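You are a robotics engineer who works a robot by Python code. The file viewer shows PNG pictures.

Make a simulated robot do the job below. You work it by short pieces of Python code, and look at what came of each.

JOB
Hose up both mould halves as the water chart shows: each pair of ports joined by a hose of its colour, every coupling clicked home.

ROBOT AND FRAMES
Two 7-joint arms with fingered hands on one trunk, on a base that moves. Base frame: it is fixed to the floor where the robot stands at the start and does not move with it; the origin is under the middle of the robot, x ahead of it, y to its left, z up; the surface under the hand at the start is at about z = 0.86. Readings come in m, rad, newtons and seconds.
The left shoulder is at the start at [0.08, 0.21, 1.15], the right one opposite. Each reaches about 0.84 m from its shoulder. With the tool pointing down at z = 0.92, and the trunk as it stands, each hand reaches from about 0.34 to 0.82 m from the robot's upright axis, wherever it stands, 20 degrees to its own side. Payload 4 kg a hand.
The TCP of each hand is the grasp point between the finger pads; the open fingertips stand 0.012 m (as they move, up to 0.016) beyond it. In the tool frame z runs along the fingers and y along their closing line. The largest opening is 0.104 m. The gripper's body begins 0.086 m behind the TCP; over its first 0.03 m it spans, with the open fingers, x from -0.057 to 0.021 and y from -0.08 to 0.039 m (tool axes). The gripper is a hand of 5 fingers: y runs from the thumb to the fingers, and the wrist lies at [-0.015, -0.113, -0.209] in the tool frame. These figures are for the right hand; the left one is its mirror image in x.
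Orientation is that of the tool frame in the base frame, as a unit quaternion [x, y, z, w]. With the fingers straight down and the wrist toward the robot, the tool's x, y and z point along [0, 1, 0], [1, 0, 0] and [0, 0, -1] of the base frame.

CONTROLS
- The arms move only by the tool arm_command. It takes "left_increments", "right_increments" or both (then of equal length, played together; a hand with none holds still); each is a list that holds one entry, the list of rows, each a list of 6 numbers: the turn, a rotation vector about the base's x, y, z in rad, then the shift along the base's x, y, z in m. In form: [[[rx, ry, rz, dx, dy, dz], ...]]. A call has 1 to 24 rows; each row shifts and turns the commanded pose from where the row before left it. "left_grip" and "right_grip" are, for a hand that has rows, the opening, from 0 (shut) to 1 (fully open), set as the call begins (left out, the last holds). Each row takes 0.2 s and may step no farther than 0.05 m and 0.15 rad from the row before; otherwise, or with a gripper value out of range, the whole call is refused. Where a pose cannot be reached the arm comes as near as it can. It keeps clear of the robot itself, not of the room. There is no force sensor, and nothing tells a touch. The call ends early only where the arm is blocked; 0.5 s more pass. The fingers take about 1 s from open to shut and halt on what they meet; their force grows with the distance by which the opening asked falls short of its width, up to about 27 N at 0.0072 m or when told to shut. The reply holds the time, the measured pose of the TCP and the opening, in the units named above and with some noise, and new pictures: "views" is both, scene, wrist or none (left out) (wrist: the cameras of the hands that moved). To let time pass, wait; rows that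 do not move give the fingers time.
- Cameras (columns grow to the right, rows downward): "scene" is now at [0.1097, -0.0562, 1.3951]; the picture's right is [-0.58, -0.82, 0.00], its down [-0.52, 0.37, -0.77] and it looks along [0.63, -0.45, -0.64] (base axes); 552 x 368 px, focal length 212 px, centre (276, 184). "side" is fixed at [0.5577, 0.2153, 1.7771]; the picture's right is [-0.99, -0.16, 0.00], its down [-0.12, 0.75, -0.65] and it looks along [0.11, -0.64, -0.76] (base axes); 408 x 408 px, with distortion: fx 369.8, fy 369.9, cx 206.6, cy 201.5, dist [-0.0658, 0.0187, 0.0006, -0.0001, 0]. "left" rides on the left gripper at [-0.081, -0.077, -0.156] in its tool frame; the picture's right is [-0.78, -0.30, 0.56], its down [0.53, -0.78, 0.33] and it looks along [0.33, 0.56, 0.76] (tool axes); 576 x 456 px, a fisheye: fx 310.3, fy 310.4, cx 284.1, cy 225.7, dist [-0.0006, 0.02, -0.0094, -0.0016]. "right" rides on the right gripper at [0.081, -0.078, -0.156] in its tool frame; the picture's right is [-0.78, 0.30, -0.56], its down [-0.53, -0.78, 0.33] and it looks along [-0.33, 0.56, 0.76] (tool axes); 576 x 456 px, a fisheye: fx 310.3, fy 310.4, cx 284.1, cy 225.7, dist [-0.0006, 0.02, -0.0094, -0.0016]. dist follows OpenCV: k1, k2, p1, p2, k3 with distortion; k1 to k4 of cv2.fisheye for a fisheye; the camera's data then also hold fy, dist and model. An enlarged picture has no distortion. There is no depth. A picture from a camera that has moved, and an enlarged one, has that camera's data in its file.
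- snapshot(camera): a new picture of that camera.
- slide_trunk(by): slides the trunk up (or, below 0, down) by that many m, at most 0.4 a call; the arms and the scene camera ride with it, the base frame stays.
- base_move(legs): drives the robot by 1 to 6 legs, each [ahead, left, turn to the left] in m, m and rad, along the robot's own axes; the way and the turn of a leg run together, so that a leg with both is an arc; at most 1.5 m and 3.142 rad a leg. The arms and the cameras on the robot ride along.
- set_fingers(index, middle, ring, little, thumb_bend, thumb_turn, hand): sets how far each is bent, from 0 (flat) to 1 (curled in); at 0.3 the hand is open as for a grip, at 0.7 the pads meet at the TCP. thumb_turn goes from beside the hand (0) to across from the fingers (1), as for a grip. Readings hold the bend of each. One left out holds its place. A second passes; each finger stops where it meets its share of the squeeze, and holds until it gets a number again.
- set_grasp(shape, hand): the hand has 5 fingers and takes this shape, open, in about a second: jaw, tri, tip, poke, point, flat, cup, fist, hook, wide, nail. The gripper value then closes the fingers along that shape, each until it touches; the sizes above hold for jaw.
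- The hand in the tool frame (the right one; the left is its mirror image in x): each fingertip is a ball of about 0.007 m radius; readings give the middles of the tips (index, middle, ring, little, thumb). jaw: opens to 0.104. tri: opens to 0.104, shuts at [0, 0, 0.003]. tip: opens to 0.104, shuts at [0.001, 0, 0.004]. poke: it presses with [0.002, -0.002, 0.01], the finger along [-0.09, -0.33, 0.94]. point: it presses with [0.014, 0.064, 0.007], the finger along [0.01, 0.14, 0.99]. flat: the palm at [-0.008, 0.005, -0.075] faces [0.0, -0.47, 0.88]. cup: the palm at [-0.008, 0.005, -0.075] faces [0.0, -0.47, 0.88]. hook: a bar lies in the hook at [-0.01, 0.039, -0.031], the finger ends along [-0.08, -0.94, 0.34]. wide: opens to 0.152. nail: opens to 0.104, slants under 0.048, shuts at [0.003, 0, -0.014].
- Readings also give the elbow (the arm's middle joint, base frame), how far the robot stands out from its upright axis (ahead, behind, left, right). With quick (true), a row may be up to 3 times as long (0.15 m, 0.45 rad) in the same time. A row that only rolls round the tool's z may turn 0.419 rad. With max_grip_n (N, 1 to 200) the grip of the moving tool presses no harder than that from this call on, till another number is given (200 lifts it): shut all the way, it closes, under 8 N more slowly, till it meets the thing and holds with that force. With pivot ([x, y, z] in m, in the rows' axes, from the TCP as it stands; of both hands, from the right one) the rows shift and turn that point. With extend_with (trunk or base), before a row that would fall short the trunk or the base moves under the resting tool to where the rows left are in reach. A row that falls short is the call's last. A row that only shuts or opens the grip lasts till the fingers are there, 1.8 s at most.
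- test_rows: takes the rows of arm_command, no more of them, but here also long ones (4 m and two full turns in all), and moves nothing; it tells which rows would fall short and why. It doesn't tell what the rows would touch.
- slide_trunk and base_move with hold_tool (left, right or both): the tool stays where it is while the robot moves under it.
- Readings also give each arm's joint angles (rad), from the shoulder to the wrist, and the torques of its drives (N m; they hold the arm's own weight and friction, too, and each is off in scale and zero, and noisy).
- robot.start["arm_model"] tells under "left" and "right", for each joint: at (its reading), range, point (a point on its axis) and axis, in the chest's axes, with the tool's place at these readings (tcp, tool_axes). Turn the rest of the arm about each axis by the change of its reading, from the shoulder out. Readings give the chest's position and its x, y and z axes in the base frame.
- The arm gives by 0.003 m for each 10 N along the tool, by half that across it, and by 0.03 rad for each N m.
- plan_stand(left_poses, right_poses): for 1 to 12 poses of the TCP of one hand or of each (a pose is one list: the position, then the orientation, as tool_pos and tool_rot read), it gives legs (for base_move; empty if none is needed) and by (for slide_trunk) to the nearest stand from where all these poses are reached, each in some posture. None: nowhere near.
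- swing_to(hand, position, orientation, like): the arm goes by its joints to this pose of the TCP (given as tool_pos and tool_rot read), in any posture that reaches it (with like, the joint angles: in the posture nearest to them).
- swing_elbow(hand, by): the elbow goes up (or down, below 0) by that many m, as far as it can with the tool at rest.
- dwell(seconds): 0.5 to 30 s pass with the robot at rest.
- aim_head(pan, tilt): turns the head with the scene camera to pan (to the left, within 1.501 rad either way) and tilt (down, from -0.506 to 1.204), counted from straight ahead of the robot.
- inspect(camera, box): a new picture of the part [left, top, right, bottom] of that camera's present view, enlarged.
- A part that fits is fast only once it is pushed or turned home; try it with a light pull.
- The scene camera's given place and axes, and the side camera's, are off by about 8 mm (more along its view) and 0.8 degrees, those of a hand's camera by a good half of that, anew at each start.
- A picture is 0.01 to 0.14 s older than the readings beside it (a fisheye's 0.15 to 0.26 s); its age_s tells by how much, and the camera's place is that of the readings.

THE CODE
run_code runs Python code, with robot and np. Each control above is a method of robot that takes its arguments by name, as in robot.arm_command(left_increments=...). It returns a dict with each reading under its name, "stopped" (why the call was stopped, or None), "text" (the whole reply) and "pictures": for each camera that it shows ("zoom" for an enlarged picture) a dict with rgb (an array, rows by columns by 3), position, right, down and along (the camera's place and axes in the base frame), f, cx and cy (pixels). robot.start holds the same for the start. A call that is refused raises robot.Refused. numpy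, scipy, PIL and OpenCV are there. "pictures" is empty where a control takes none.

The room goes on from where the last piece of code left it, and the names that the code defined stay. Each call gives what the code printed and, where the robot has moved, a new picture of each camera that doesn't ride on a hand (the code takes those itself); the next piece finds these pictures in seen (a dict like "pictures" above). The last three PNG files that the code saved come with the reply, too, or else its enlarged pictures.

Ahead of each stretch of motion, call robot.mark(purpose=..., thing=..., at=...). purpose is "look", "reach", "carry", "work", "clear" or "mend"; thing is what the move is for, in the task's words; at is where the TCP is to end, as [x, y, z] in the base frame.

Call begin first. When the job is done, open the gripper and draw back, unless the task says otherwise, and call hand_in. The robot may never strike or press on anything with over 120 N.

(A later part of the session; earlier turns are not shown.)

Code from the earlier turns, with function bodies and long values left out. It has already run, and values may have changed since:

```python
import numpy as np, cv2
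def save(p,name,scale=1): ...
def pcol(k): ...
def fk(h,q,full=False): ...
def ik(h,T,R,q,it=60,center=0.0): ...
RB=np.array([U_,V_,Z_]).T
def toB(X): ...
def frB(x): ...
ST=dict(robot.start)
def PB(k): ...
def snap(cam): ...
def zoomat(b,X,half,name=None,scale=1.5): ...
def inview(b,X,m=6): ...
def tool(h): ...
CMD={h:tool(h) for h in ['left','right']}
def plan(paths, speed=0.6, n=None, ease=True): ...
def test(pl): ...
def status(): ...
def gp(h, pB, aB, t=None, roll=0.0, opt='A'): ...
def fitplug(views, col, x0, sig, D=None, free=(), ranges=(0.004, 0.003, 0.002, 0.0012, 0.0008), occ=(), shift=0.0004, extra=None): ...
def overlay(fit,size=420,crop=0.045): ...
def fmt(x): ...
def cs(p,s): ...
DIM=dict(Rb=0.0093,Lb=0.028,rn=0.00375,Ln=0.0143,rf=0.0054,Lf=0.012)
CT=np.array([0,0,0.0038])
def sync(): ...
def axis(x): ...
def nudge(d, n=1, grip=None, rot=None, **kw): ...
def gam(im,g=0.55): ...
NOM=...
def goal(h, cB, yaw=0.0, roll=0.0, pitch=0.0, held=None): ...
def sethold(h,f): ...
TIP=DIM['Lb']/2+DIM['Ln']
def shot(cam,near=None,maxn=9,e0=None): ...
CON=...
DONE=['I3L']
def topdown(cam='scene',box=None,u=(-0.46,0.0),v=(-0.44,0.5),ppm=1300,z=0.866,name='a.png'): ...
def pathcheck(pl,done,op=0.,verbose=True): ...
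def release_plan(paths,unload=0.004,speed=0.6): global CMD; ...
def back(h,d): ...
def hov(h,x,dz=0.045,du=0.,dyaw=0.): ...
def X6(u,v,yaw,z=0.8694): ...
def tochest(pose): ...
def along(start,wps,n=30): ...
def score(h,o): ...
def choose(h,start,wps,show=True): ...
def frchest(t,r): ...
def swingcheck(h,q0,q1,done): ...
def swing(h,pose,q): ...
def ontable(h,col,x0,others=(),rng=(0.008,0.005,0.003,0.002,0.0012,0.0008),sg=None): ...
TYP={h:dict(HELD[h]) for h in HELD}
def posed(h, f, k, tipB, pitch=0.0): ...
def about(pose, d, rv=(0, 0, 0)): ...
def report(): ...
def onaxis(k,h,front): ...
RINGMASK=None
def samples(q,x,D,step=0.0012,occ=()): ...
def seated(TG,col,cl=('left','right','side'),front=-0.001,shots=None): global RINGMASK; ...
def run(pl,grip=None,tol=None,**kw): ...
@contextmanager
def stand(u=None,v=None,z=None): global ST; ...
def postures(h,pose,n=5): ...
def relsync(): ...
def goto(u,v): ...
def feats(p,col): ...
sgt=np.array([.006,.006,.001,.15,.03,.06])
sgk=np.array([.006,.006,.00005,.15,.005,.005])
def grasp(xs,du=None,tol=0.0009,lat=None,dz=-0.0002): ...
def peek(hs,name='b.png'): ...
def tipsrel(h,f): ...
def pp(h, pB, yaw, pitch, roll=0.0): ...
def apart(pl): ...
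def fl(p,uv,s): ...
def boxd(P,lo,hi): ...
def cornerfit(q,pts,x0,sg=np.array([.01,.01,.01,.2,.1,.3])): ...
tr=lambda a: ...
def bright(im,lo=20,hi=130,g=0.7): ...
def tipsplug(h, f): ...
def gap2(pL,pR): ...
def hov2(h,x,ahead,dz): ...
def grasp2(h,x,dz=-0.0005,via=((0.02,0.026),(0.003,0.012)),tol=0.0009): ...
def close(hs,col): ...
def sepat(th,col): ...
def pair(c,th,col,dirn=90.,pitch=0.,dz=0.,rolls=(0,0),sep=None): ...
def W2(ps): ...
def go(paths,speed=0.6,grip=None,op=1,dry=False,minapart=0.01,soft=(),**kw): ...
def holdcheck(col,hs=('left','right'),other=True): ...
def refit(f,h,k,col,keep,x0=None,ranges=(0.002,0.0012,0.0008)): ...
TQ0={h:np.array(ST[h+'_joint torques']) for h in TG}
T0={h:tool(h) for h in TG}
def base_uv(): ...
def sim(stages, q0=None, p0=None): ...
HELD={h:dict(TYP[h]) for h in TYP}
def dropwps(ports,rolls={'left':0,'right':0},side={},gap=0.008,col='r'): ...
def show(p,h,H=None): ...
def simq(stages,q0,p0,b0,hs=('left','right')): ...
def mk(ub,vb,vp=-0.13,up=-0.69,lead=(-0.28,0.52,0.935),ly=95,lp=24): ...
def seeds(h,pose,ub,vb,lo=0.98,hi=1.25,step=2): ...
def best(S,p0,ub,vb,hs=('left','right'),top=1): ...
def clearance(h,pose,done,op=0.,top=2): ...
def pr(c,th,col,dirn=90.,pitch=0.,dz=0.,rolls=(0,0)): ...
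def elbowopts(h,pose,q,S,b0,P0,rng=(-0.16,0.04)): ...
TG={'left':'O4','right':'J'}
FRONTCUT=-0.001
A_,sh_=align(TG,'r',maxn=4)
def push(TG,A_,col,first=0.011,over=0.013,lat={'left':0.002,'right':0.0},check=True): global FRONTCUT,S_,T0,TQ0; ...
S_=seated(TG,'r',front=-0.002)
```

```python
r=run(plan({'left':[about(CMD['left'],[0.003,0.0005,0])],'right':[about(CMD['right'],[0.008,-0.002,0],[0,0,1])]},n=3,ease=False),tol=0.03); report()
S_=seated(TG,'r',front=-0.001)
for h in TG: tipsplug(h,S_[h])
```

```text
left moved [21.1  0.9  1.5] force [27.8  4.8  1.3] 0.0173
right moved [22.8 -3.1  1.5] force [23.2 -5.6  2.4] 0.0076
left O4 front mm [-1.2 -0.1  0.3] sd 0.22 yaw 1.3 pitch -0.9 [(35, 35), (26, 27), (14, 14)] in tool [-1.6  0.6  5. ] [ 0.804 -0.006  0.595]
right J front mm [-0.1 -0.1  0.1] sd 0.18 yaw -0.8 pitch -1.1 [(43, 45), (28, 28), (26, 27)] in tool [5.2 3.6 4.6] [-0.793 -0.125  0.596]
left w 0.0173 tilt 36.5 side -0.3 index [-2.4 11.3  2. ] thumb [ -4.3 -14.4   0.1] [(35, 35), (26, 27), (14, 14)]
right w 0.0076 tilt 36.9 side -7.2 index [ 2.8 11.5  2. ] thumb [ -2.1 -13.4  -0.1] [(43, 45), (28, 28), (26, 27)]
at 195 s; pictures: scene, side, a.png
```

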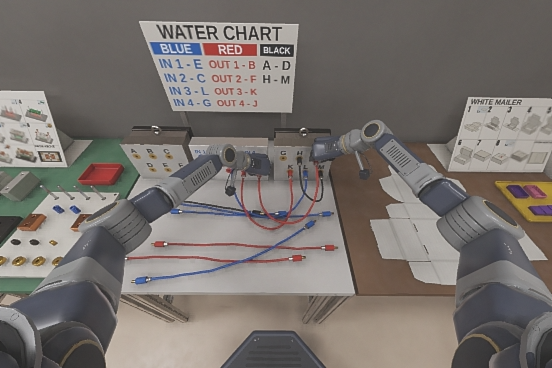

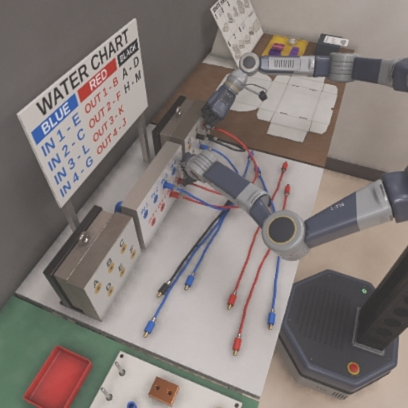

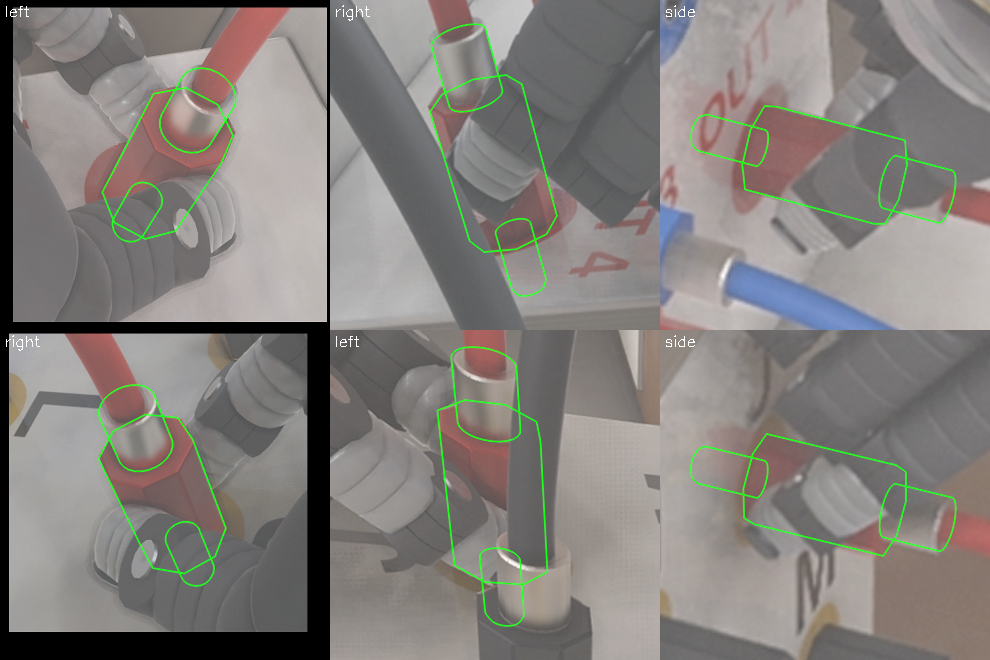

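```python
for h in TG: print(h,clearance(h,tool(h),DONE,0,3))
ft=np.array(ST['left_fingertips']); T,R=tool('left'); print(toB(T+ft@R.T).round(4))
ims=[]
for c,hf in [('right',48),('side',34),('scene',46)]:
    p=zoomat(snap(c),frB(PB('O4')+[-0.015,0,0.025]),hf); ims.append(cv2.resize(gam(p['rgb'],0.6),(520,int(520*p['rgb'].shape[0]/p['rgb'].shape[1]))))
H_=max(i.shape[0] for i in ims); save(np.hstack([np.pad(i,((0,H_-i.shape[0]),(0,0),(0,0))) for i in ims]),'b.png')
for i in range(3):
    S_=seated({'left':'O4'},'r',front=-0.0005)
```

```text
left [(0, 'face', 'little'), (24, 'plug O3', 'thumb'), (31, 'hose O3K', 'thumb')]
right [(-1, 'face', 'thumb'), (33, 'plug H', 'index'), (39, 'hose HM', 'index')]
[[-0.0168 -0.1161  0.9163]
 [-0.0437 -0.1073  0.9725]
 [-0.0336 -0.1065  0.9892]
 [-0.0278 -0.1067  0.9991]
 [-0.0193 -0.0903  0.9166]]
left O4 front mm [-1.1 -0.1  0.3] sd 0.22 yaw 1.3 pitch -1.0 [(35, 35), (28, 29), (13, 14)] in tool [-1.5  0.6  5.1] [ 0.803 -0.006  0.596]
left O4 front mm [-1.1 -0.1  0.3] sd 0.22 yaw 1.0 pitch -0.8 [(32, 32), (28, 29), (14, 14)] in tool [-1.5  0.6  5.2] [ 0.806 -0.002  0.592]
left O4 front mm [-1.1 -0.1  0.3] sd 0.22 yaw 1.0 pitch -0.8 [(31, 31), (27, 28), (14, 14)] in tool [-1.5  0.6  5.2] [ 0.806 -0.002  0.592]
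at 195 s; pictures: b.png, a.png
```

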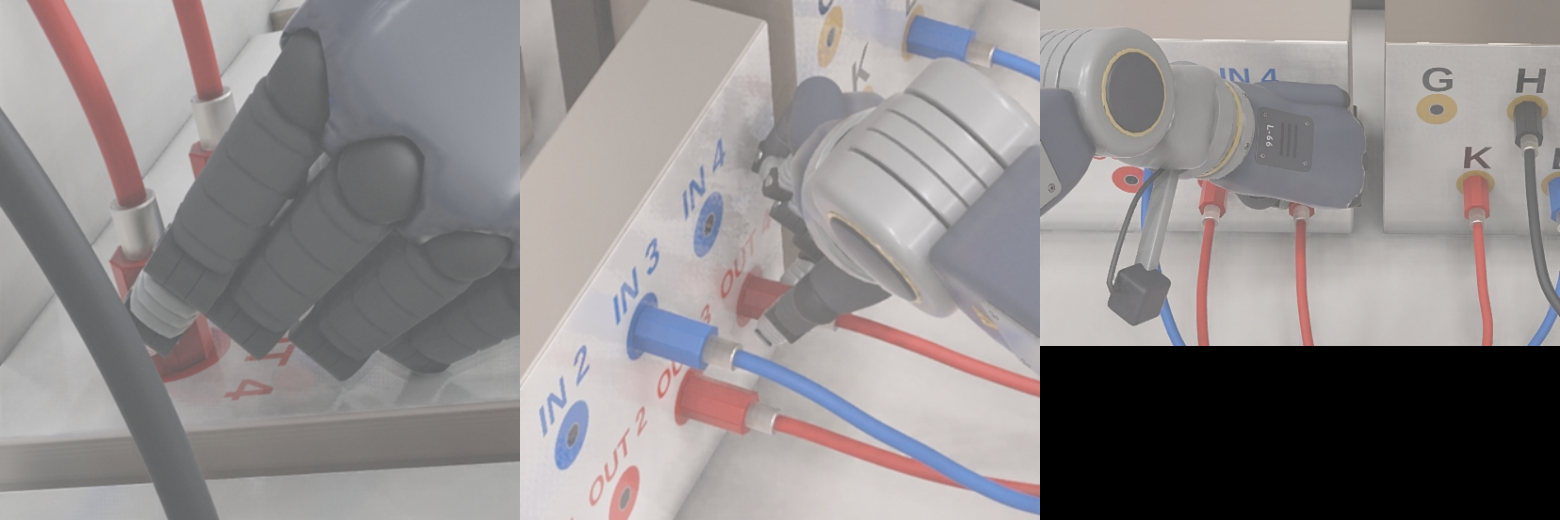

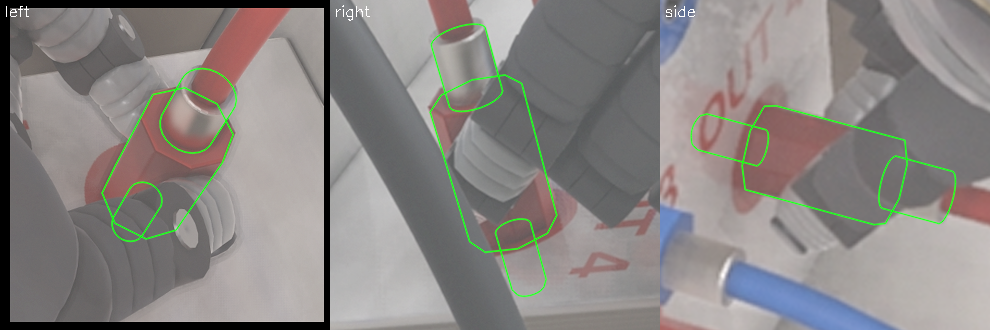

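```python
r=run(plan({'left':[about(CMD['left'],[0.0,0.0,0],[0,-5,0])]},n=3,ease=False),tol=0.03); report()
S_=seated(TG,'r',front=-0.0005)
for h in TG: tipsplug(h,S_[h]); print(clearance(h,tool(h),DONE,0,2))
```

```text
left moved [21.4 -0.4  2.4] force [21.3  4.7 -0.2] 0.0176
right moved [22.7 -3.8  1.6] force [23.7 -5.5  1.9] 0.0075
left O4 front mm [-0.1  0.  -0.1] sd 0.23 yaw 0.1 pitch 0.4 [(32, 34), (21, 27), (13, 13)] in tool [-2.5  1.2  4.7] [0.783 0.021 0.622]
right J front mm [-0.3  0.1  0.2] sd 0.17 yaw -1.3 pitch -0.3 [(42, 46), (26, 28), (27, 27)] in tool [5.9 4.5 5.3] [-0.801 -0.133  0.584]
left w 0.0176 tilt 38.4 side 1.2 index [-1.3 10.7  2.2] thumb [ -4.6 -14.   -0.4] [(32, 34), (21, 27), (13, 13)]
[(3, 'face', 'little'), (25, 'plug O3', 'thumb')]
right w 0.0075 tilt 36.1 side -7.7 index [ 2.9 10.6  2.9] thumb [ -1.8 -14.3   0.9] [(42, 46), (26, 28), (27, 27)]
[(-1, 'face', 'thumb'), (34, 'plug H', 'index')]
at 196 s; pictures: scene, side, a.png
```

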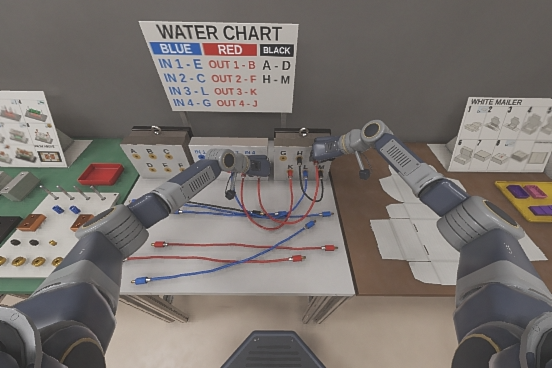

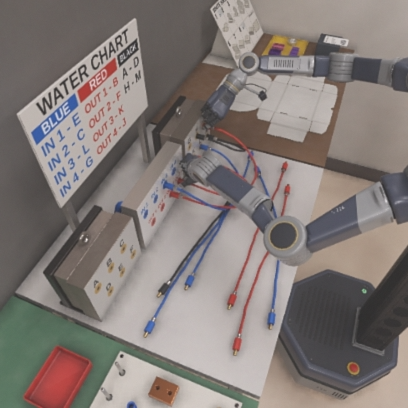

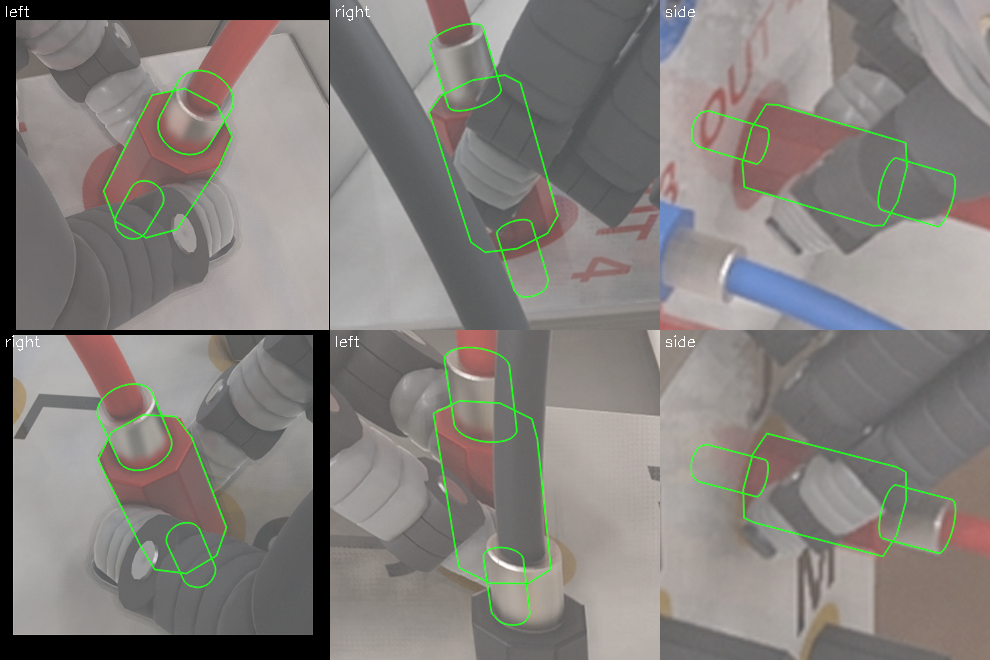

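```python
nudge({'left':[-0.022,-0.005,0],'right':[-0.022,0.007,-0.001]},n=4,tol=0.03); report()
S_=seated(TG,'r',front=-0.0005)
```

```text
left moved [17.8  0.7 -1.1] force [-4.4  2.4 -1.4] 0.0163
right moved [19.6 -2.4 -1.1] force [-6.5 -1.3 -1.1] 0.0073
left O4 front mm [-0.6  0.  -0.3] sd 0.24 yaw -0.3 pitch 1.0 [(33, 34), (13, 18), (17, 18)] in tool [0.6 1.6 5.7] [0.778 0.044 0.627]
right J front mm [-0.5  0.2 -0.1] sd 0.18 yaw -1.8 pitch 1.3 [(42, 45), (38, 40), (28, 28)] in tool [3.3 3.8 5.7] [-0.807 -0.122  0.577]
at 197 s; pictures: scene, side, a.png
```

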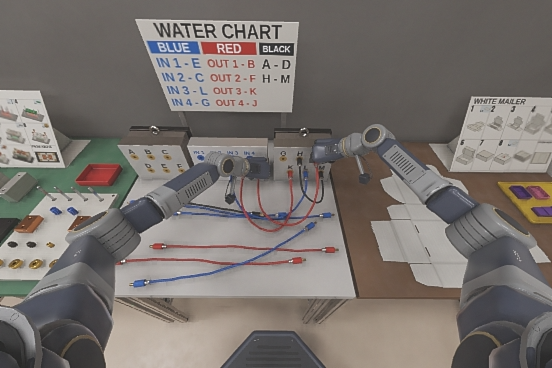

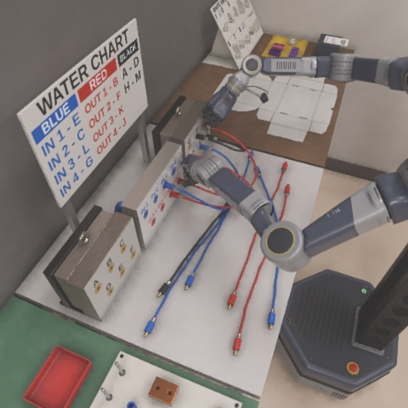

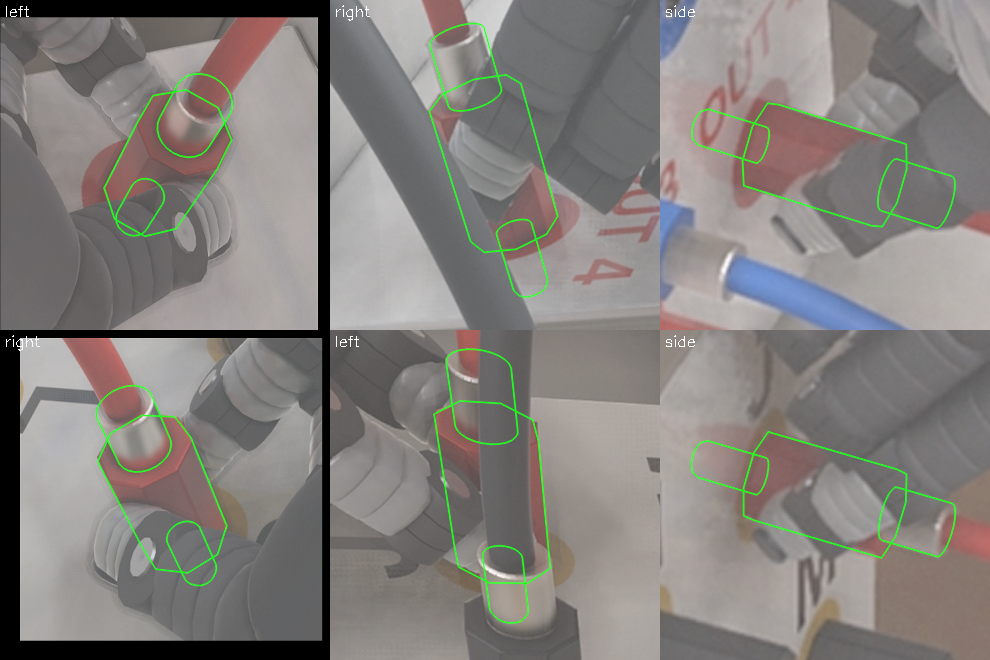

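```python
DONE.append('O4J'); relsync()
def typ():
    for h in CMD: HELD[h]={k:v.copy() for k,v in TYP[h].items()}
typ()
rel={'left':[back('left',[-0.014,0.0,0.035]),goal('left',[-0.07,-0.10,1.02],5),goal('left',[-0.12,-0.07,1.06],35)],
     'right':[back('right',[-0.012,-0.003,0.025]),goal('right',[-0.07,-0.335,1.04],-5),goal('right',[-0.12,-0.39,1.06],-35)]}
pl=release_plan(rel); pathcheck(pl,DONE,1); print(test(pl)['text'][:60])
x1=X6(-0.163,0.193,90)
def drawwps(x,lead=(-0.28,0.515,0.945),h='left'):
    return [goal(h,[x[0]-0.012,x[1]+0.03,0.885],93,0,9),goal(h,[(x[0]+lead[0])/2-0.015,x[1]+(lead[1]-x[1])*0.5,0.925],98,0,21),goal(h,lead,96,0,26)]
xt=X6(-0.213,-0.012,-84)
rw=[goal('right',[-0.238,-0.09,1.04],-42),goal('right',[-0.23,-0.06,1.0],-64),hov('right',xt,0.055)]
lift=[(goal('left',[-0.283,0.503,0.97],94,0,26),goal('right',[-0.222,-0.012,0.925],-80,0,17)),pr([-0.255,0.24,1.01],14,'b',95,24),pr([-0.25,0.15,1.08],45,'b',90,24)]
DW=dropwps({'left':'I4','right':'G'}); m2=pr([-0.118,-0.135,1.08],84,'b',90,18)
_=sim([rel,('base',-0.80,0.14),{'left':[hov('left',x1,0.05),hov('left',x1,0)]},{'left':drawwps(x1),'right':rw},{'right':[hov('right',xt,0)]},W2(lift),('base',-0.69,-0.135),{'left':[m2[0]]+DW['left'],'right':[m2[1]]+DW['right']}])
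```

```text
left 14 rows [(6, 'face', 'little', 0), (7, 'plug O4', 'index', 0), (16, 'plug O3', 'thumb', 0), (20, 'hose O4J', 'thumb', 0)]
right 14 rows [(0, 'face', 'thumb', 0), (3, 'plug J', 'index', 0), (19, 'hose O4J', 'index', 0), (23, 'plug H', 'index', 0)]
hands apart 150
every row is in reach
left fingertips at the last pose, as n
0 left margin 0.76 j6 0.63 elbow low 1.13 in 0.35 err 0.0 [ 0.6  1.1 -1.3  1.8  0.6 -1.2 -0.2] [-0.41  0.21  1.14]
0 right margin 0.74 j6 0.76 elbow low 1.17 in 0.39 err 0.0 [ 1.   1.3 -1.5  1.8  0.9 -0.9 -0.3] [-0.48 -0.64  1.2 ]
   apart (205, 'index', 'index')
2 left margin 0.41 j6 1.23 elbow low 1.12 in 0.14 err 0.0 [-0.3  1.1 -1.2  0.4  0.1 -1.3  0.8] [-0.47  0.28  1.13]
   apart (61, 'wrist', 'index')
3 left margin 0.23 j6 1.37 elbow low 1.1 in 0.15 err 0.0 [ 0.8  0.9 -1.8  1.5 -0.2 -1.7  0.5] [-0.57  0.54  1.1 ]
3 right margin 0.46 j6 0.94 elbow low 1.11 in 0.29 err 0.0 [ 0.3  1.  -1.5  1.3  0.1 -1.5  0.7] [-0.49 -0.16  1.11]
   apart (111, 'wrist', 'camera')
4 right margin 0.48 j6 1.43 elbow low 1.09 in 0.28 err 0.0 [ 0.2  0.9 -1.5  1.2  0.  -1.4  0.8] [-0.5  -0.15  1.09]
   apart (115, 'camera', 'camera')
5 left margin 0.31 j6 1.18 elbow low 1.11 in 0.41 err 0.0 [ 1.   1.3 -1.8  2.1  0.1 -1.2  0.1] [-0.58  0.6   1.19]
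5 right margin 0.29 j6 1.24 elbow low 1.1 in 0.28 err 0.0 [ 0.9  1.3 -1.8  2.1  0.1 -1.2  0.2] [-0.55 -0.31  1.2 ]
   apart (253, 'camera', 'camera')
7 left margin 0.01 j6 -0.33 elbow low 1.19 in 0.3 err 0.0 [ 0.3  1.8 -2.6  1.2  0.7  0.3  0.4] [-0.33  0.16  1.37]
7 right margin 0.01 j6 -0.33 elbow low 1.21 in 0.29 err 0.0 [ 0.3  1.8 -2.6  1.2  0.7  0.3  0.4] [-0.34 -0.43  1.37]
   apart (50, 'index', 'index')
at 197 s; pictures: scene, side
```

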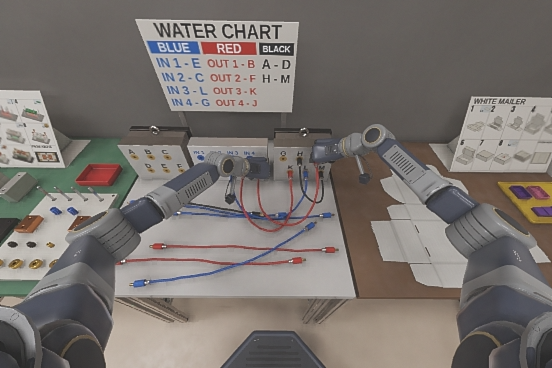

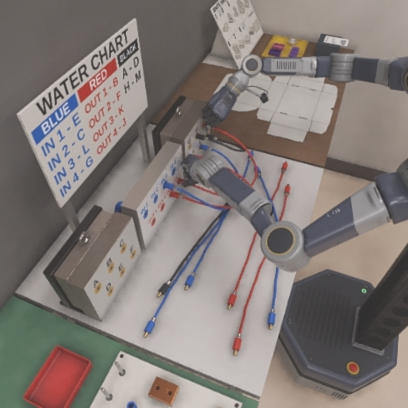

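```python
rel['right'][-1]=goal('right',[-0.12,-0.40,1.06],-35)
pl=release_plan(rel)
robot.mark(purpose='clear',thing='red hose OUT 4 - J',at=rel['left'][-1][0].tolist())
r=run(pl,grip={'left':0.31,'right':0.31})
robot.mark(purpose='reach',thing='blue hose for IN 4 - G',at=hov('left',x1,0.0)[0].tolist())
goto(-0.775,0.125); status()
td=topdown('side',name='a.png')
```

```text
base [-0.778   0.1133] -0.28
left tcp [-0.2065  0.2115  1.0655] err mm [0. 0. 0.] rot err deg [0. 0. 0.] w 0.031 elbow [-0.49  0.5   1.15] q [ 0.64  1.13 -1.35  1.8   0.58 -1.2  -0.15]
right tcp [-0.2082 -0.1088  1.0648] err mm [0. 0. 0.] rot err deg [0. 0. 0.] w 0.033 elbow [-0.57 -0.36  1.21] q [ 1.06  1.34 -1.54  1.83  0.92 -0.88 -0.32]
at 203 s; pictures: scene, side, a.png
```

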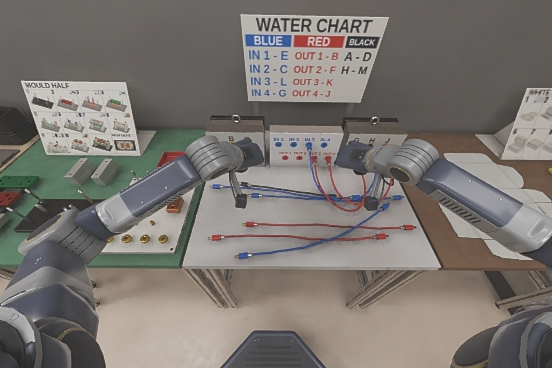

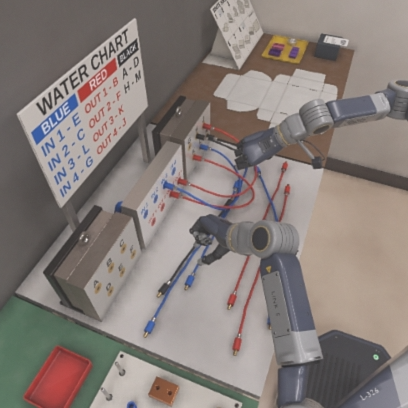

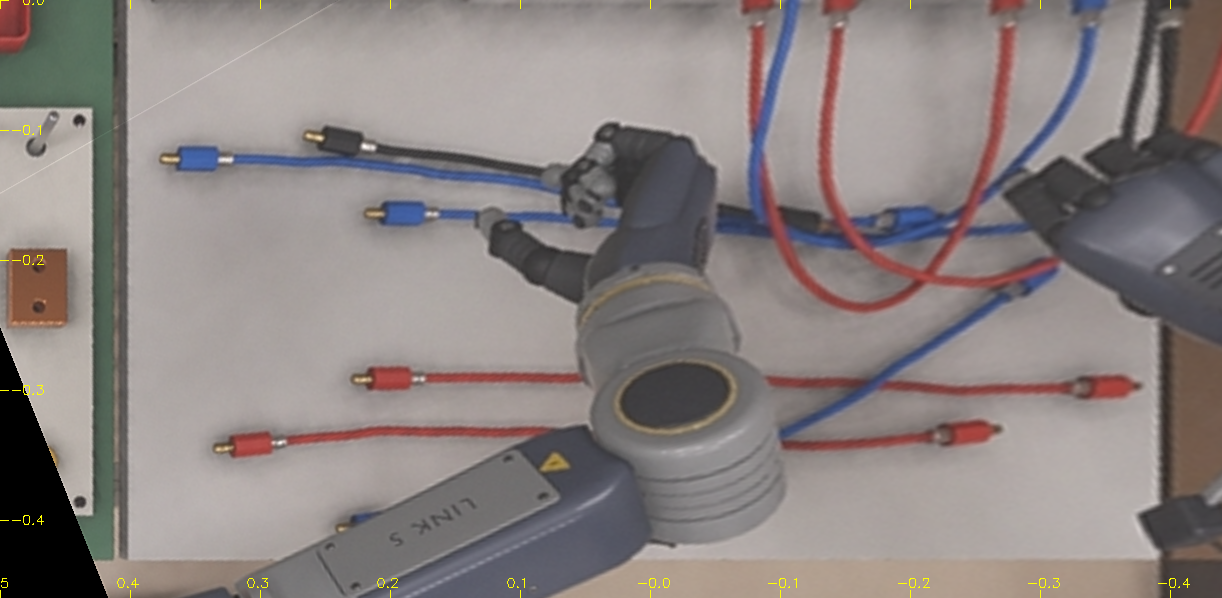

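```python
def flushcheck(keys,cams=('side','scene'),name='b.png',maxn=6):
    global RINGMASK,FRONTCUT
    FRONTCUT=-0.003; shots={c:shot(c,near=list(keys),maxn=maxn) for c in cams}; ims=[]; out={}
    colof={k:CON[n][2] for n in CON for k in CON[n][:2]}
    for k in keys:
        x0=np.r_[PB(k)+[-DIM['Lb']/2,0,0],0,0,0.]; vs=[]; col=colof[k]
        for c,s in shots.items():
            if not inview(s['b'],frB(x0[:3]),10): continue
            p=zoomat(s['b'],frB(x0[:3]),{'side':34,'scene':46}.get(c,48)); vs.append((p,cs(p,s)))
        RINGMASK=k if pcol(k)[0]==col else None
        ex=lambda x:((x[:3]+axis(x)*(TIP-0.006)-PB(k))[1:]/0.0002)
        try:
            f=fitplug(vs,col,x0,np.array([.004,.002,.002,.02,.02,.5]),occ=(),shift=0.0002,extra=ex,ranges=(0.003,0.002,0.0012,0.0008))
        finally: RINGMASK=None
        x=f['x']; fr=x[:3]+axis(x)*DIM['Lb']/2-PB(k); out[k]=fr[0]; print(k,'front mm',(fr*1000).round(1),'sd',round(f['sd'][0]*1000,2),'yaw %.1f pitch %.1f'%tuple(np.degrees(x[3:5])),f['inl'])
        g=dict(f); x=x.copy(); x[0]=-DIM['Lb']/2; g['x']=x; g['Ms']=[[] for _ in f['Ms']]; ims.append(gam(overlay(g,220,0.033),0.7))
    w=max(i.shape[1] for i in ims); ims=[np.pad(i,((0,0),(0,w-i.shape[1]),(0,0))) for i in ims]
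    if len(ims)%2: ims.append(ims[0]*0)
    save(np.vstack([np.hstack(ims[i:i+2]) for i in range(0,len(ims),2)]),name); return out
_=flushcheck(['O3','O4','I3','J','K','H'],cams=('side','scene'))
td=topdown('scene',name='a.png')
ph=hov('left',x1,0.045); b0=base_uv()
S=[{'left':[hov('left',x1,0)]},{'left':drawwps(x1),'right':[hov('right',xt,0)]},W2(lift),('base',-0.69,-0.135),{'left':[m2[0]]+DW['left'],'right':[m2[1]]+DW['right']}]
o=best(S,{'left':ph,'right':hov('right',xt,0.05)},*b0,top=2); ql=o['left'][3]; qr=o['right'][3]
swingcheck('left',ST['left_joint angles'],ql,DONE)
```

```text
O3 front mm [ 0.3  0.1 -0.1] sd 0.27 yaw -0.2 pitch 0.4 [(53, 53), (43, 43)]
O4 front mm [-0.2  0.1 -0.3] sd 0.27 yaw -0.7 pitch 1.8 [(61, 61), (47, 47)]
I3 front mm [-0.3  0.  -0.2] sd 0.27 yaw -0.6 pitch 1.3 [(64, 64), (43, 43)]
J front mm [-0.1  0.2 -0.2] sd 0.28 yaw -1.1 pitch 1.1 [(63, 64), (0, 0)]
K front mm [ 0.4  0.1 -0.1] sd 0.28 yaw -0.3 pitch 0.3 [(50, 50), (0, 0)]
H front mm [ 0.1  0.2 -0.1] sd 0.28 yaw -1.2 pitch 0.8 [(64, 64), (9, 11)]
-0.7779948450821165 0.11329432021383463 left ((0.26), (1.09), [((0.5), (1.42), (1.08)), ((0.28), (1.42), (1.01)), ((0.41), (1.15), (1.01)), ((0.42), (0.7), (1.06))], ([-0.19,  0.91, -0.92,  0.85, -0.24, -1.52,  0.65]), ([ 0.55,  1.15, -1.4 ,  1.22,  1.46, -0.74, -1.34]))
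-0.7779948450821165 0.11329432021383463 left ((0.09), (1.07), [((0.54), (1.38), (1.06)), ((0.38), (1.2), (0.98)), ((0.41), (1.07), (0.98)), ((0.42), (1.08), (0.99))], ([-0.29,  0.83, -0.63,  0.85, -0.46, -1.49,  0.55]), ([ 0.35,  0.83, -0.76,  1.22,  1.02, -1.08, -1.49]))
-0.7779948450821165 0.11329432021383463 right ((0.34), (1.03), [((0.48), (1.44), (1.03)), ((0.35), (1.29), (1.01)), ((0.45), (0.9), (1.02))], ([ 0.06,  0.63, -0.92,  1.32, -0.41, -1.55,  0.42]), ([ 0.51,  1.  , -1.16,  1.21,  1.29, -0.9 , -1.41]))
-0.7779948450821165 0.11329432021383463 right ((0.25), (1.06), [((0.43), (1.48), (1.05)), ((0.25), (1.36), (1.05)), ((0.45), (0.45), (1.1))], ([ 0.17,  0.76, -1.19,  1.32, -0.22, -1.59,  0.56]), ([ 0.56,  1.32, -1.65,  1.21,  1.74, -0.57, -1.39]))
swing left [(81, 'table', 'middle', 20), (92, 'hose I3L', 'camera', 20), (100, 'face', 'index', 13)] tcp [[-0.21, 0.21, 1.07], [-0.17, 0.21, 1.05], [-0.14, 0.21, 1.03], [-0.13, 0.2, 1.0], [-0.14, 0.19, 0.96], [-0.16, 0.19, 0.92]]
at 203 s; pictures: b.png, a.png
```

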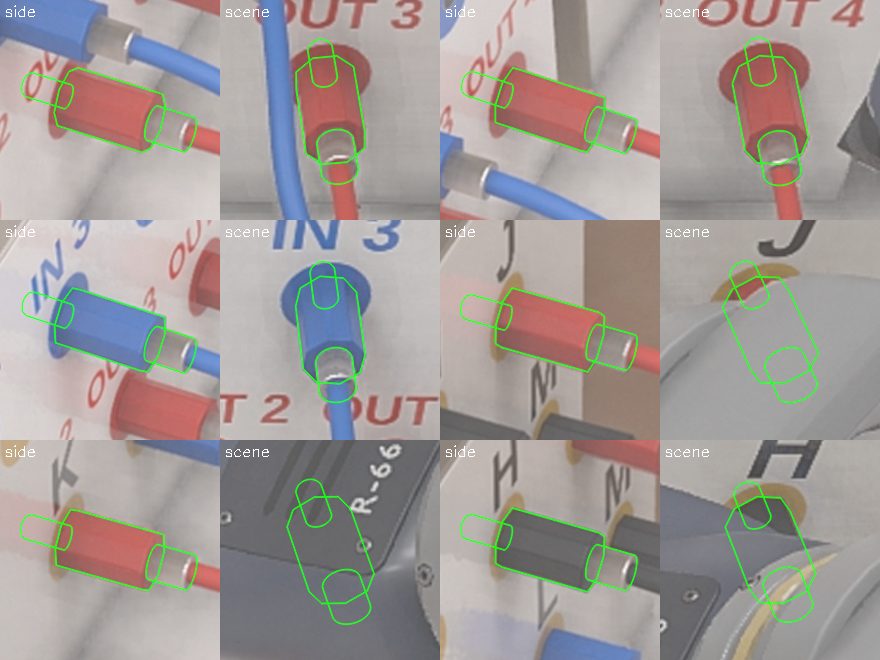

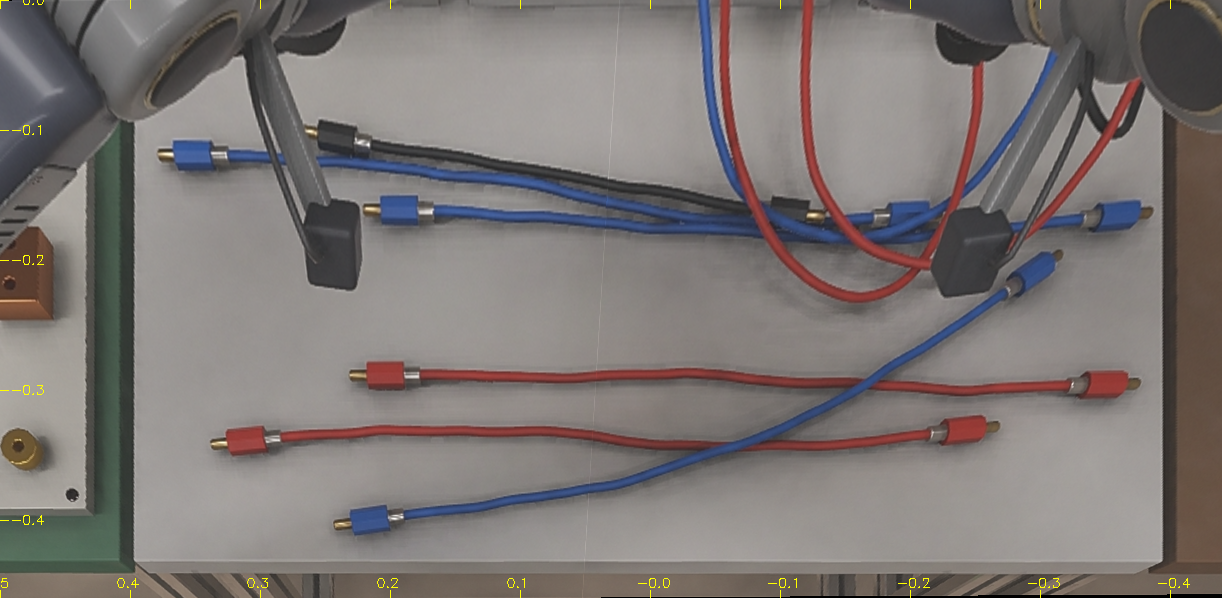

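```python
swing('left',ph,ql)
f1=ontable('left','b',x1,others=['side']); save(overlay(f1),'a.png')
```

```text
left u -0.1640 v 0.1938 z 0.8691 yaw 89.3 pitch 0.1 roll -1.4 [(83, 83), (99, 106)] [-0.  -0.   1.3 -0.9]
at 206 s; pictures: scene, side, a.png
```

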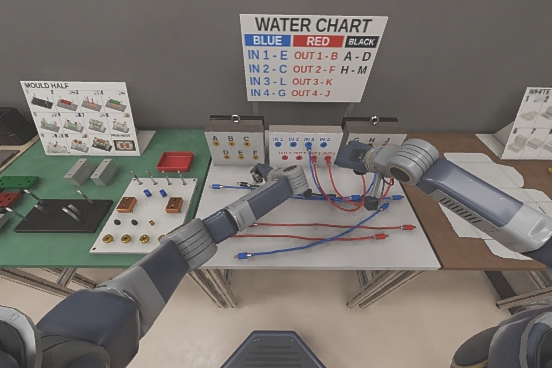

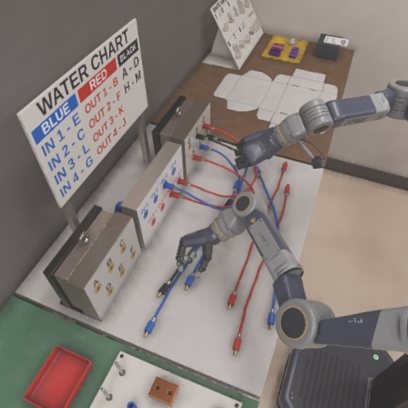

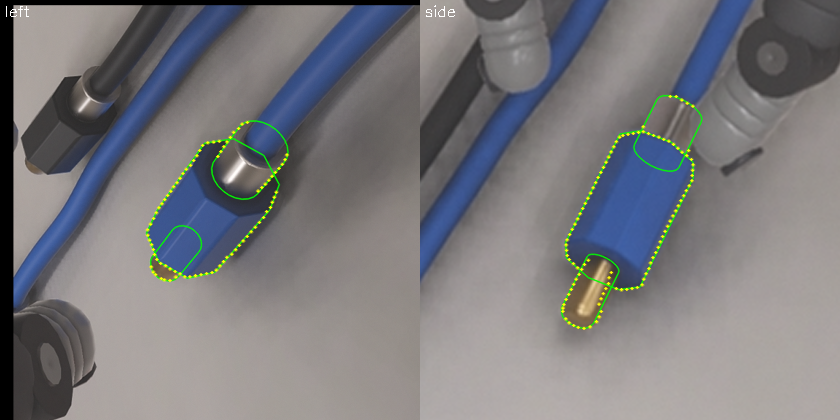

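```python
BACK=0.0045
for h in NOM:
    NOM[h]['ct']=np.array([0,-0.001,0.0038])+NOM[h]['at']*BACK
    TYP[h]['ct']=TYP[h]['ct']+TYP[h]['at']*0.0012
def grasp(xs,du=None,tol=0.001,lat=None,dz=-0.0005,comp=0.001):
    sync(); du=du or {}; lat=lat or {}; tg={}; paths={}
    for h,x in xs.items():
        a=axis(x); p=x[:3]-a*BACK+[0,0,dz]; tg[h]=(p,a); d=du.get(h,0.); l=lat.get(h,0.)
        paths[h]=[gp(h,p+[d*0.85+l,0,0.028],a),gp(h,p+[d*0.35+l,0,0.012],a),gp(h,p+[l,0,-comp],a)]
        if toB(CMD[h][0])[2]<p[2]+0.036: paths[h]=paths[h][1:]
    pl=plan(paths,speed=0.28); run(pl); fix={}
    for h,(p,a) in tg.items():
        T,R=tool(h); e=toB(T+R@CT)-p-[lat.get(h,0.),0,0]; print(h,'pinch error mm',(e*1000).round(1))
        if abs(e[2])>tol or abs(e@a)>0.0025 or np.linalg.norm(e[:2])>0.0035: fix[h]=-e
    if fix: nudge(fix); print('corrected',list(fix))
def flat(f):
    x=f['x'].copy(); x[2]=0.8692; x[4]=0; return x
xl=flat(f1)
grasp({'left':xl},lat={'left':-0.002})
F=close(['left'],'b'); print(fmt(F['left']['x']))
```

```text
left pinch error mm [ 0.2 -1.8  0.5]
left w 0.0111 tilt 40.2 side 0.9 index [-3.6 13.4 -0.4] thumb [ -4.6 -13.8   1. ] [(44, 44)]
u -0.1655 v 0.1906 z 0.8699 yaw 88.3 pitch -0.6 roll 1.6
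at 209 s; pictures: scene, side, a.png
```

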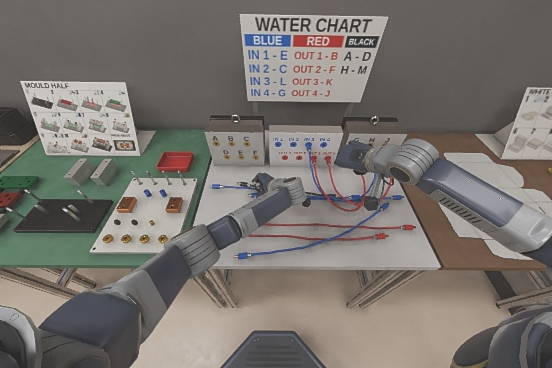

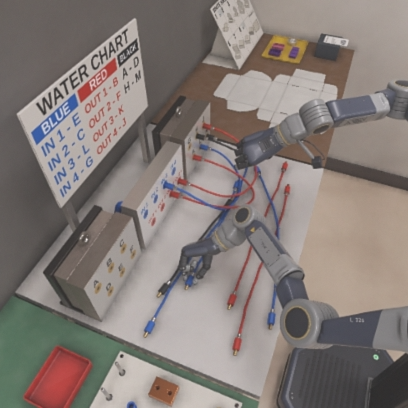

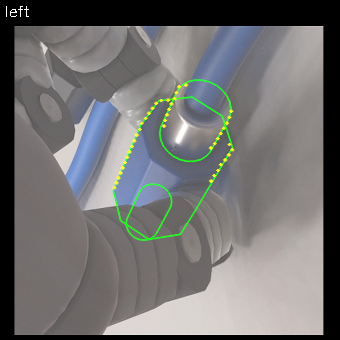

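```python
sync()
pull=[goal('left',[-0.18,0.222,0.885],96,0,9),goal('left',[-0.24,0.33,0.925],101,0,21),goal('left',[-0.28,0.512,0.945],97,0,26)]
robot.mark(purpose='carry',thing='blue hose for IN 4 - G, drawn out from under the fitted hoses',at=pull[-1][0].tolist())
r=go({'left':pull},speed=0.45); status()
td=topdown('scene',name='b.png'); holdcheck('b',hs=('left',),other=False)
```

```text
left 20 rows [(24, 'green low', 'index', 15), (34, 'table', 'middle', 0), (83, 'hose I3L', 'camera', 1)]
hands apart 92
left tcp [-0.2791  0.5079  0.9423] err mm [-0.4  2.2 -2.6] rot err deg [ 0.13  0.34 -0.07] w 0.0111 elbow [-0.63  0.45  1.02] q [ 0.97  0.52 -1.46  1.53 -0.74 -1.51  0.22]
right tcp [-0.2084 -0.1095  1.0647] err mm [-0.7  1.5 -0.6] rot err deg [ 0.02 -0.09 -0.05] w 0.033 elbow [-0.57 -0.36  1.21] q [ 1.05  1.34 -1.54  1.83  0.92 -0.88 -0.32]
left w 0.0111 tilt 40.4 side 1.4 index [-2. 14. -1.] thumb [ -3.2 -13.9   0.2] [(47, 48)]
at 213 s; pictures: scene, side, b.png, a.png
```

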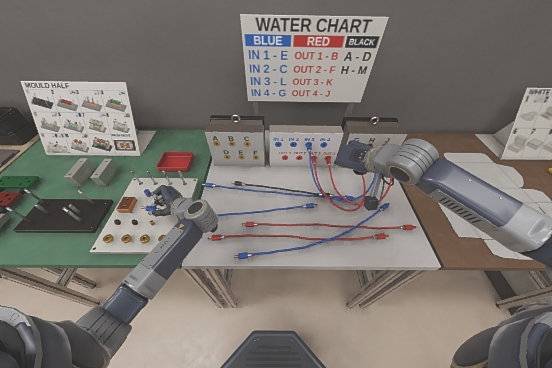

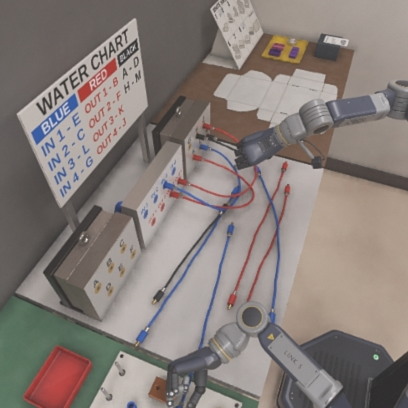

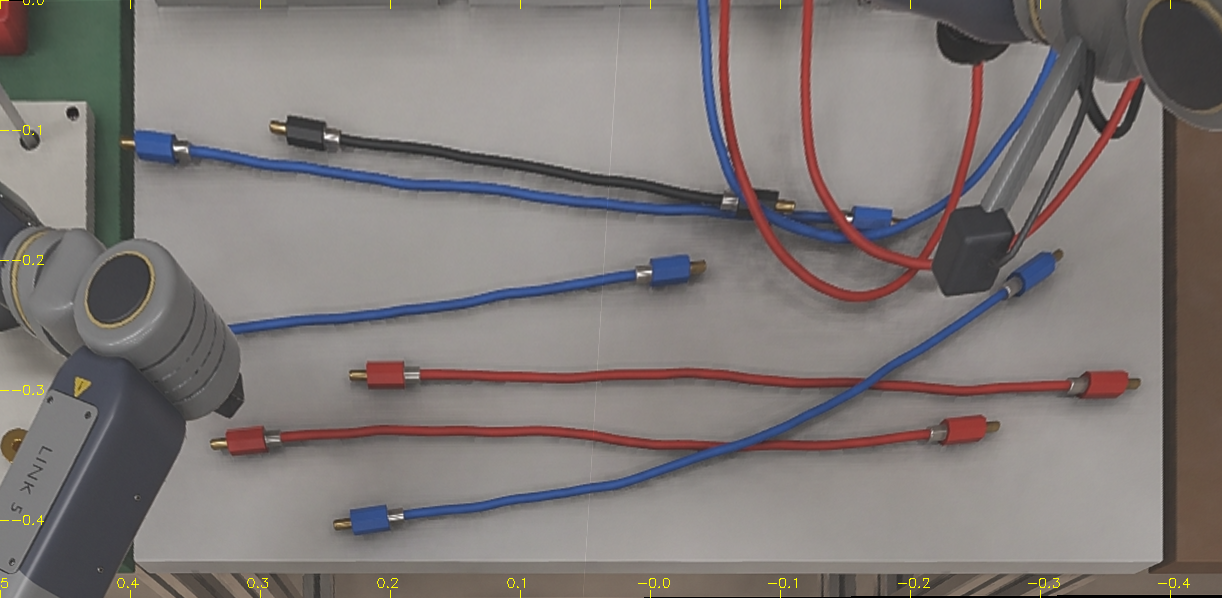

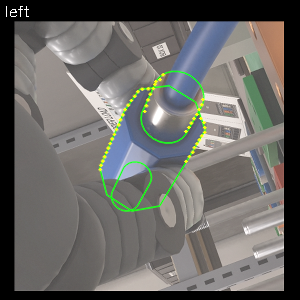

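```python
xt=X6(-0.209,-0.015,-82); ph=hov('right',xt,0.047); b0=base_uv()
S=[{'right':[hov('right',xt,0)]},W2(lift),('base',-0.69,-0.135),{'left':[m2[0]]+DW['left'],'right':[m2[1]]+DW['right']}]
o=best(S,{'left':CMD['left'],'right':ph},*b0,hs=('right',)); qr=o['right'][3]
swingcheck('right',ST['right_joint angles'],qr,DONE)
```

```text
-0.7779731167432676 0.11319670935741556 right ((0.3), (1.04), [((0.49), (1.43), (1.03)), ((0.3), (1.34), (1.04)), ((0.45), (0.67), (1.06))], ([ 0.14,  0.69, -1.07,  1.32, -0.31, -1.54,  0.47]), ([ 0.55,  1.16, -1.42,  1.21,  1.5 , -0.74, -1.38]))
swing right [(9, 'hose I3L', 'index', 15), (45, 'hose O3K', 'index', 20), (82, 'table', 'middle', 20)] tcp [[-0.21, -0.11, 1.07], [-0.18, -0.08, 1.06], [-0.16, -0.06, 1.04], [-0.16, -0.04, 1.01], [-0.17, -0.02, 0.96], [-0.21, -0.01, 0.92]]
at 213 s; pictures: none, as the robot has not moved
```

```python
ph=hov('right',xt,0.07,du=-0.018)
q_,e,mg=ik('right',*tochest(ph),qr); qr2=q_; swingcheck('right',ST['right_joint angles'],qr2,DONE)
ps=[frchest(*fk('right',np.array(ST['right_joint angles'])*(1-f)+qr2*f)) for f in np.linspace(0,1,21)]
cl=min(clearance('right',p,DONE,1,1)[0][0] for p in ps); print(cl)
if cl>=18:
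    robot.mark(purpose='reach',thing='other coupling of the blue hose',at=hov('right',xt,0.0)[0].tolist())
    swing('right',ph,qr2)
    f2=ontable('right','b',xt,others=['side']); save(overlay(f2),'a.png')
```

```text
swing right [(28, 'hose I3L', 'index', 16), (66, 'hose O3K', 'index', 20), (103, 'table', 'middle', 20)] tcp [[-0.21, -0.11, 1.07], [-0.18, -0.08, 1.06], [-0.17, -0.06, 1.04], [-0.17, -0.04, 1.01], [-0.19, -0.02, 0.98], [-0.23, -0.01, 0.94]]
28
right u -0.2128 v -0.0134 z 0.8704 yaw -82.2 pitch -0.2 roll 1.1 [(92, 92), (64, 71)] [ 0.   0.  -2.9  4.7]
at 215 s; pictures: scene, side, a.png
```

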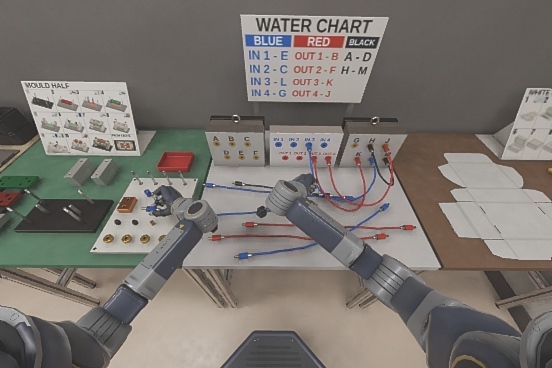

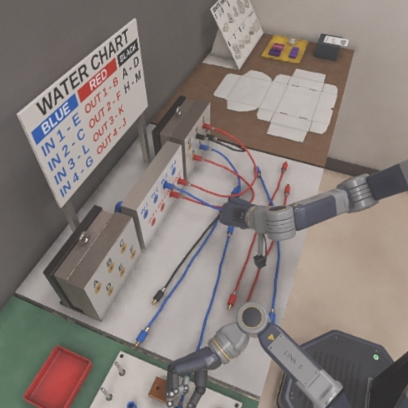

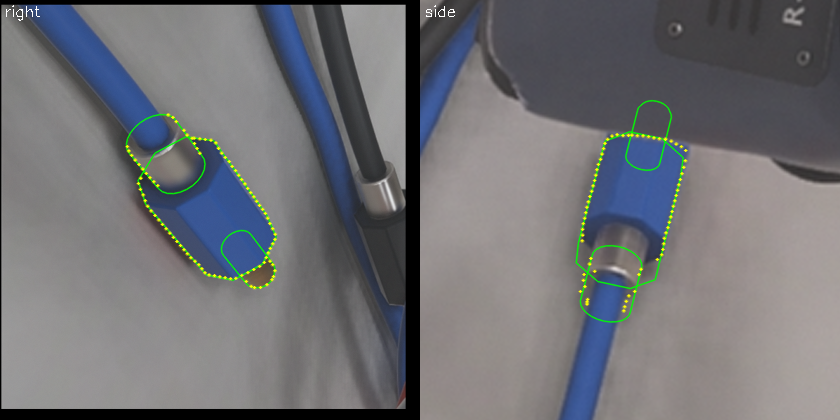

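```python
print(sgt,sgk)
x0=f2['x'].copy(); x0[2]=0.8694; x0[4]=0
f2=ontable('right','b',x0,sg=sgk,rng=(0.004,0.003,0.002,0.0012,0.0008)); save(overlay(f2),'b.png')
xr=flat(f2)
assert abs(xr[0]+0.212)<0.004 and abs(xr[1]+0.014)<0.005
grasp({'right':xr},du={'right':-0.004},comp=0.0014)
F=close(['right'],'b'); print(fmt(F['right']['x']))
```

```text
[0.006 0.006 0.001 0.15  0.03  0.06 ] [0.006  0.006  0.0001 0.15   0.005  0.005 ]
right u -0.2121 v -0.0144 z 0.8694 yaw -82.3 pitch 0.0 roll 1.2 [(94, 94)] [0. 0.]
right pinch error mm [ 1.5 -1.1  0.5]
right w 0.0102 tilt 40.1 side 0.7 index [-1.2 14.  -0.8] thumb [ -3.3 -13.6   1. ] [(48, 48)]
u -0.2092 v -0.0127 z 0.8710 yaw -81.2 pitch -0.2 roll -0.5
at 219 s; pictures: scene, side, b.png, a.png
```

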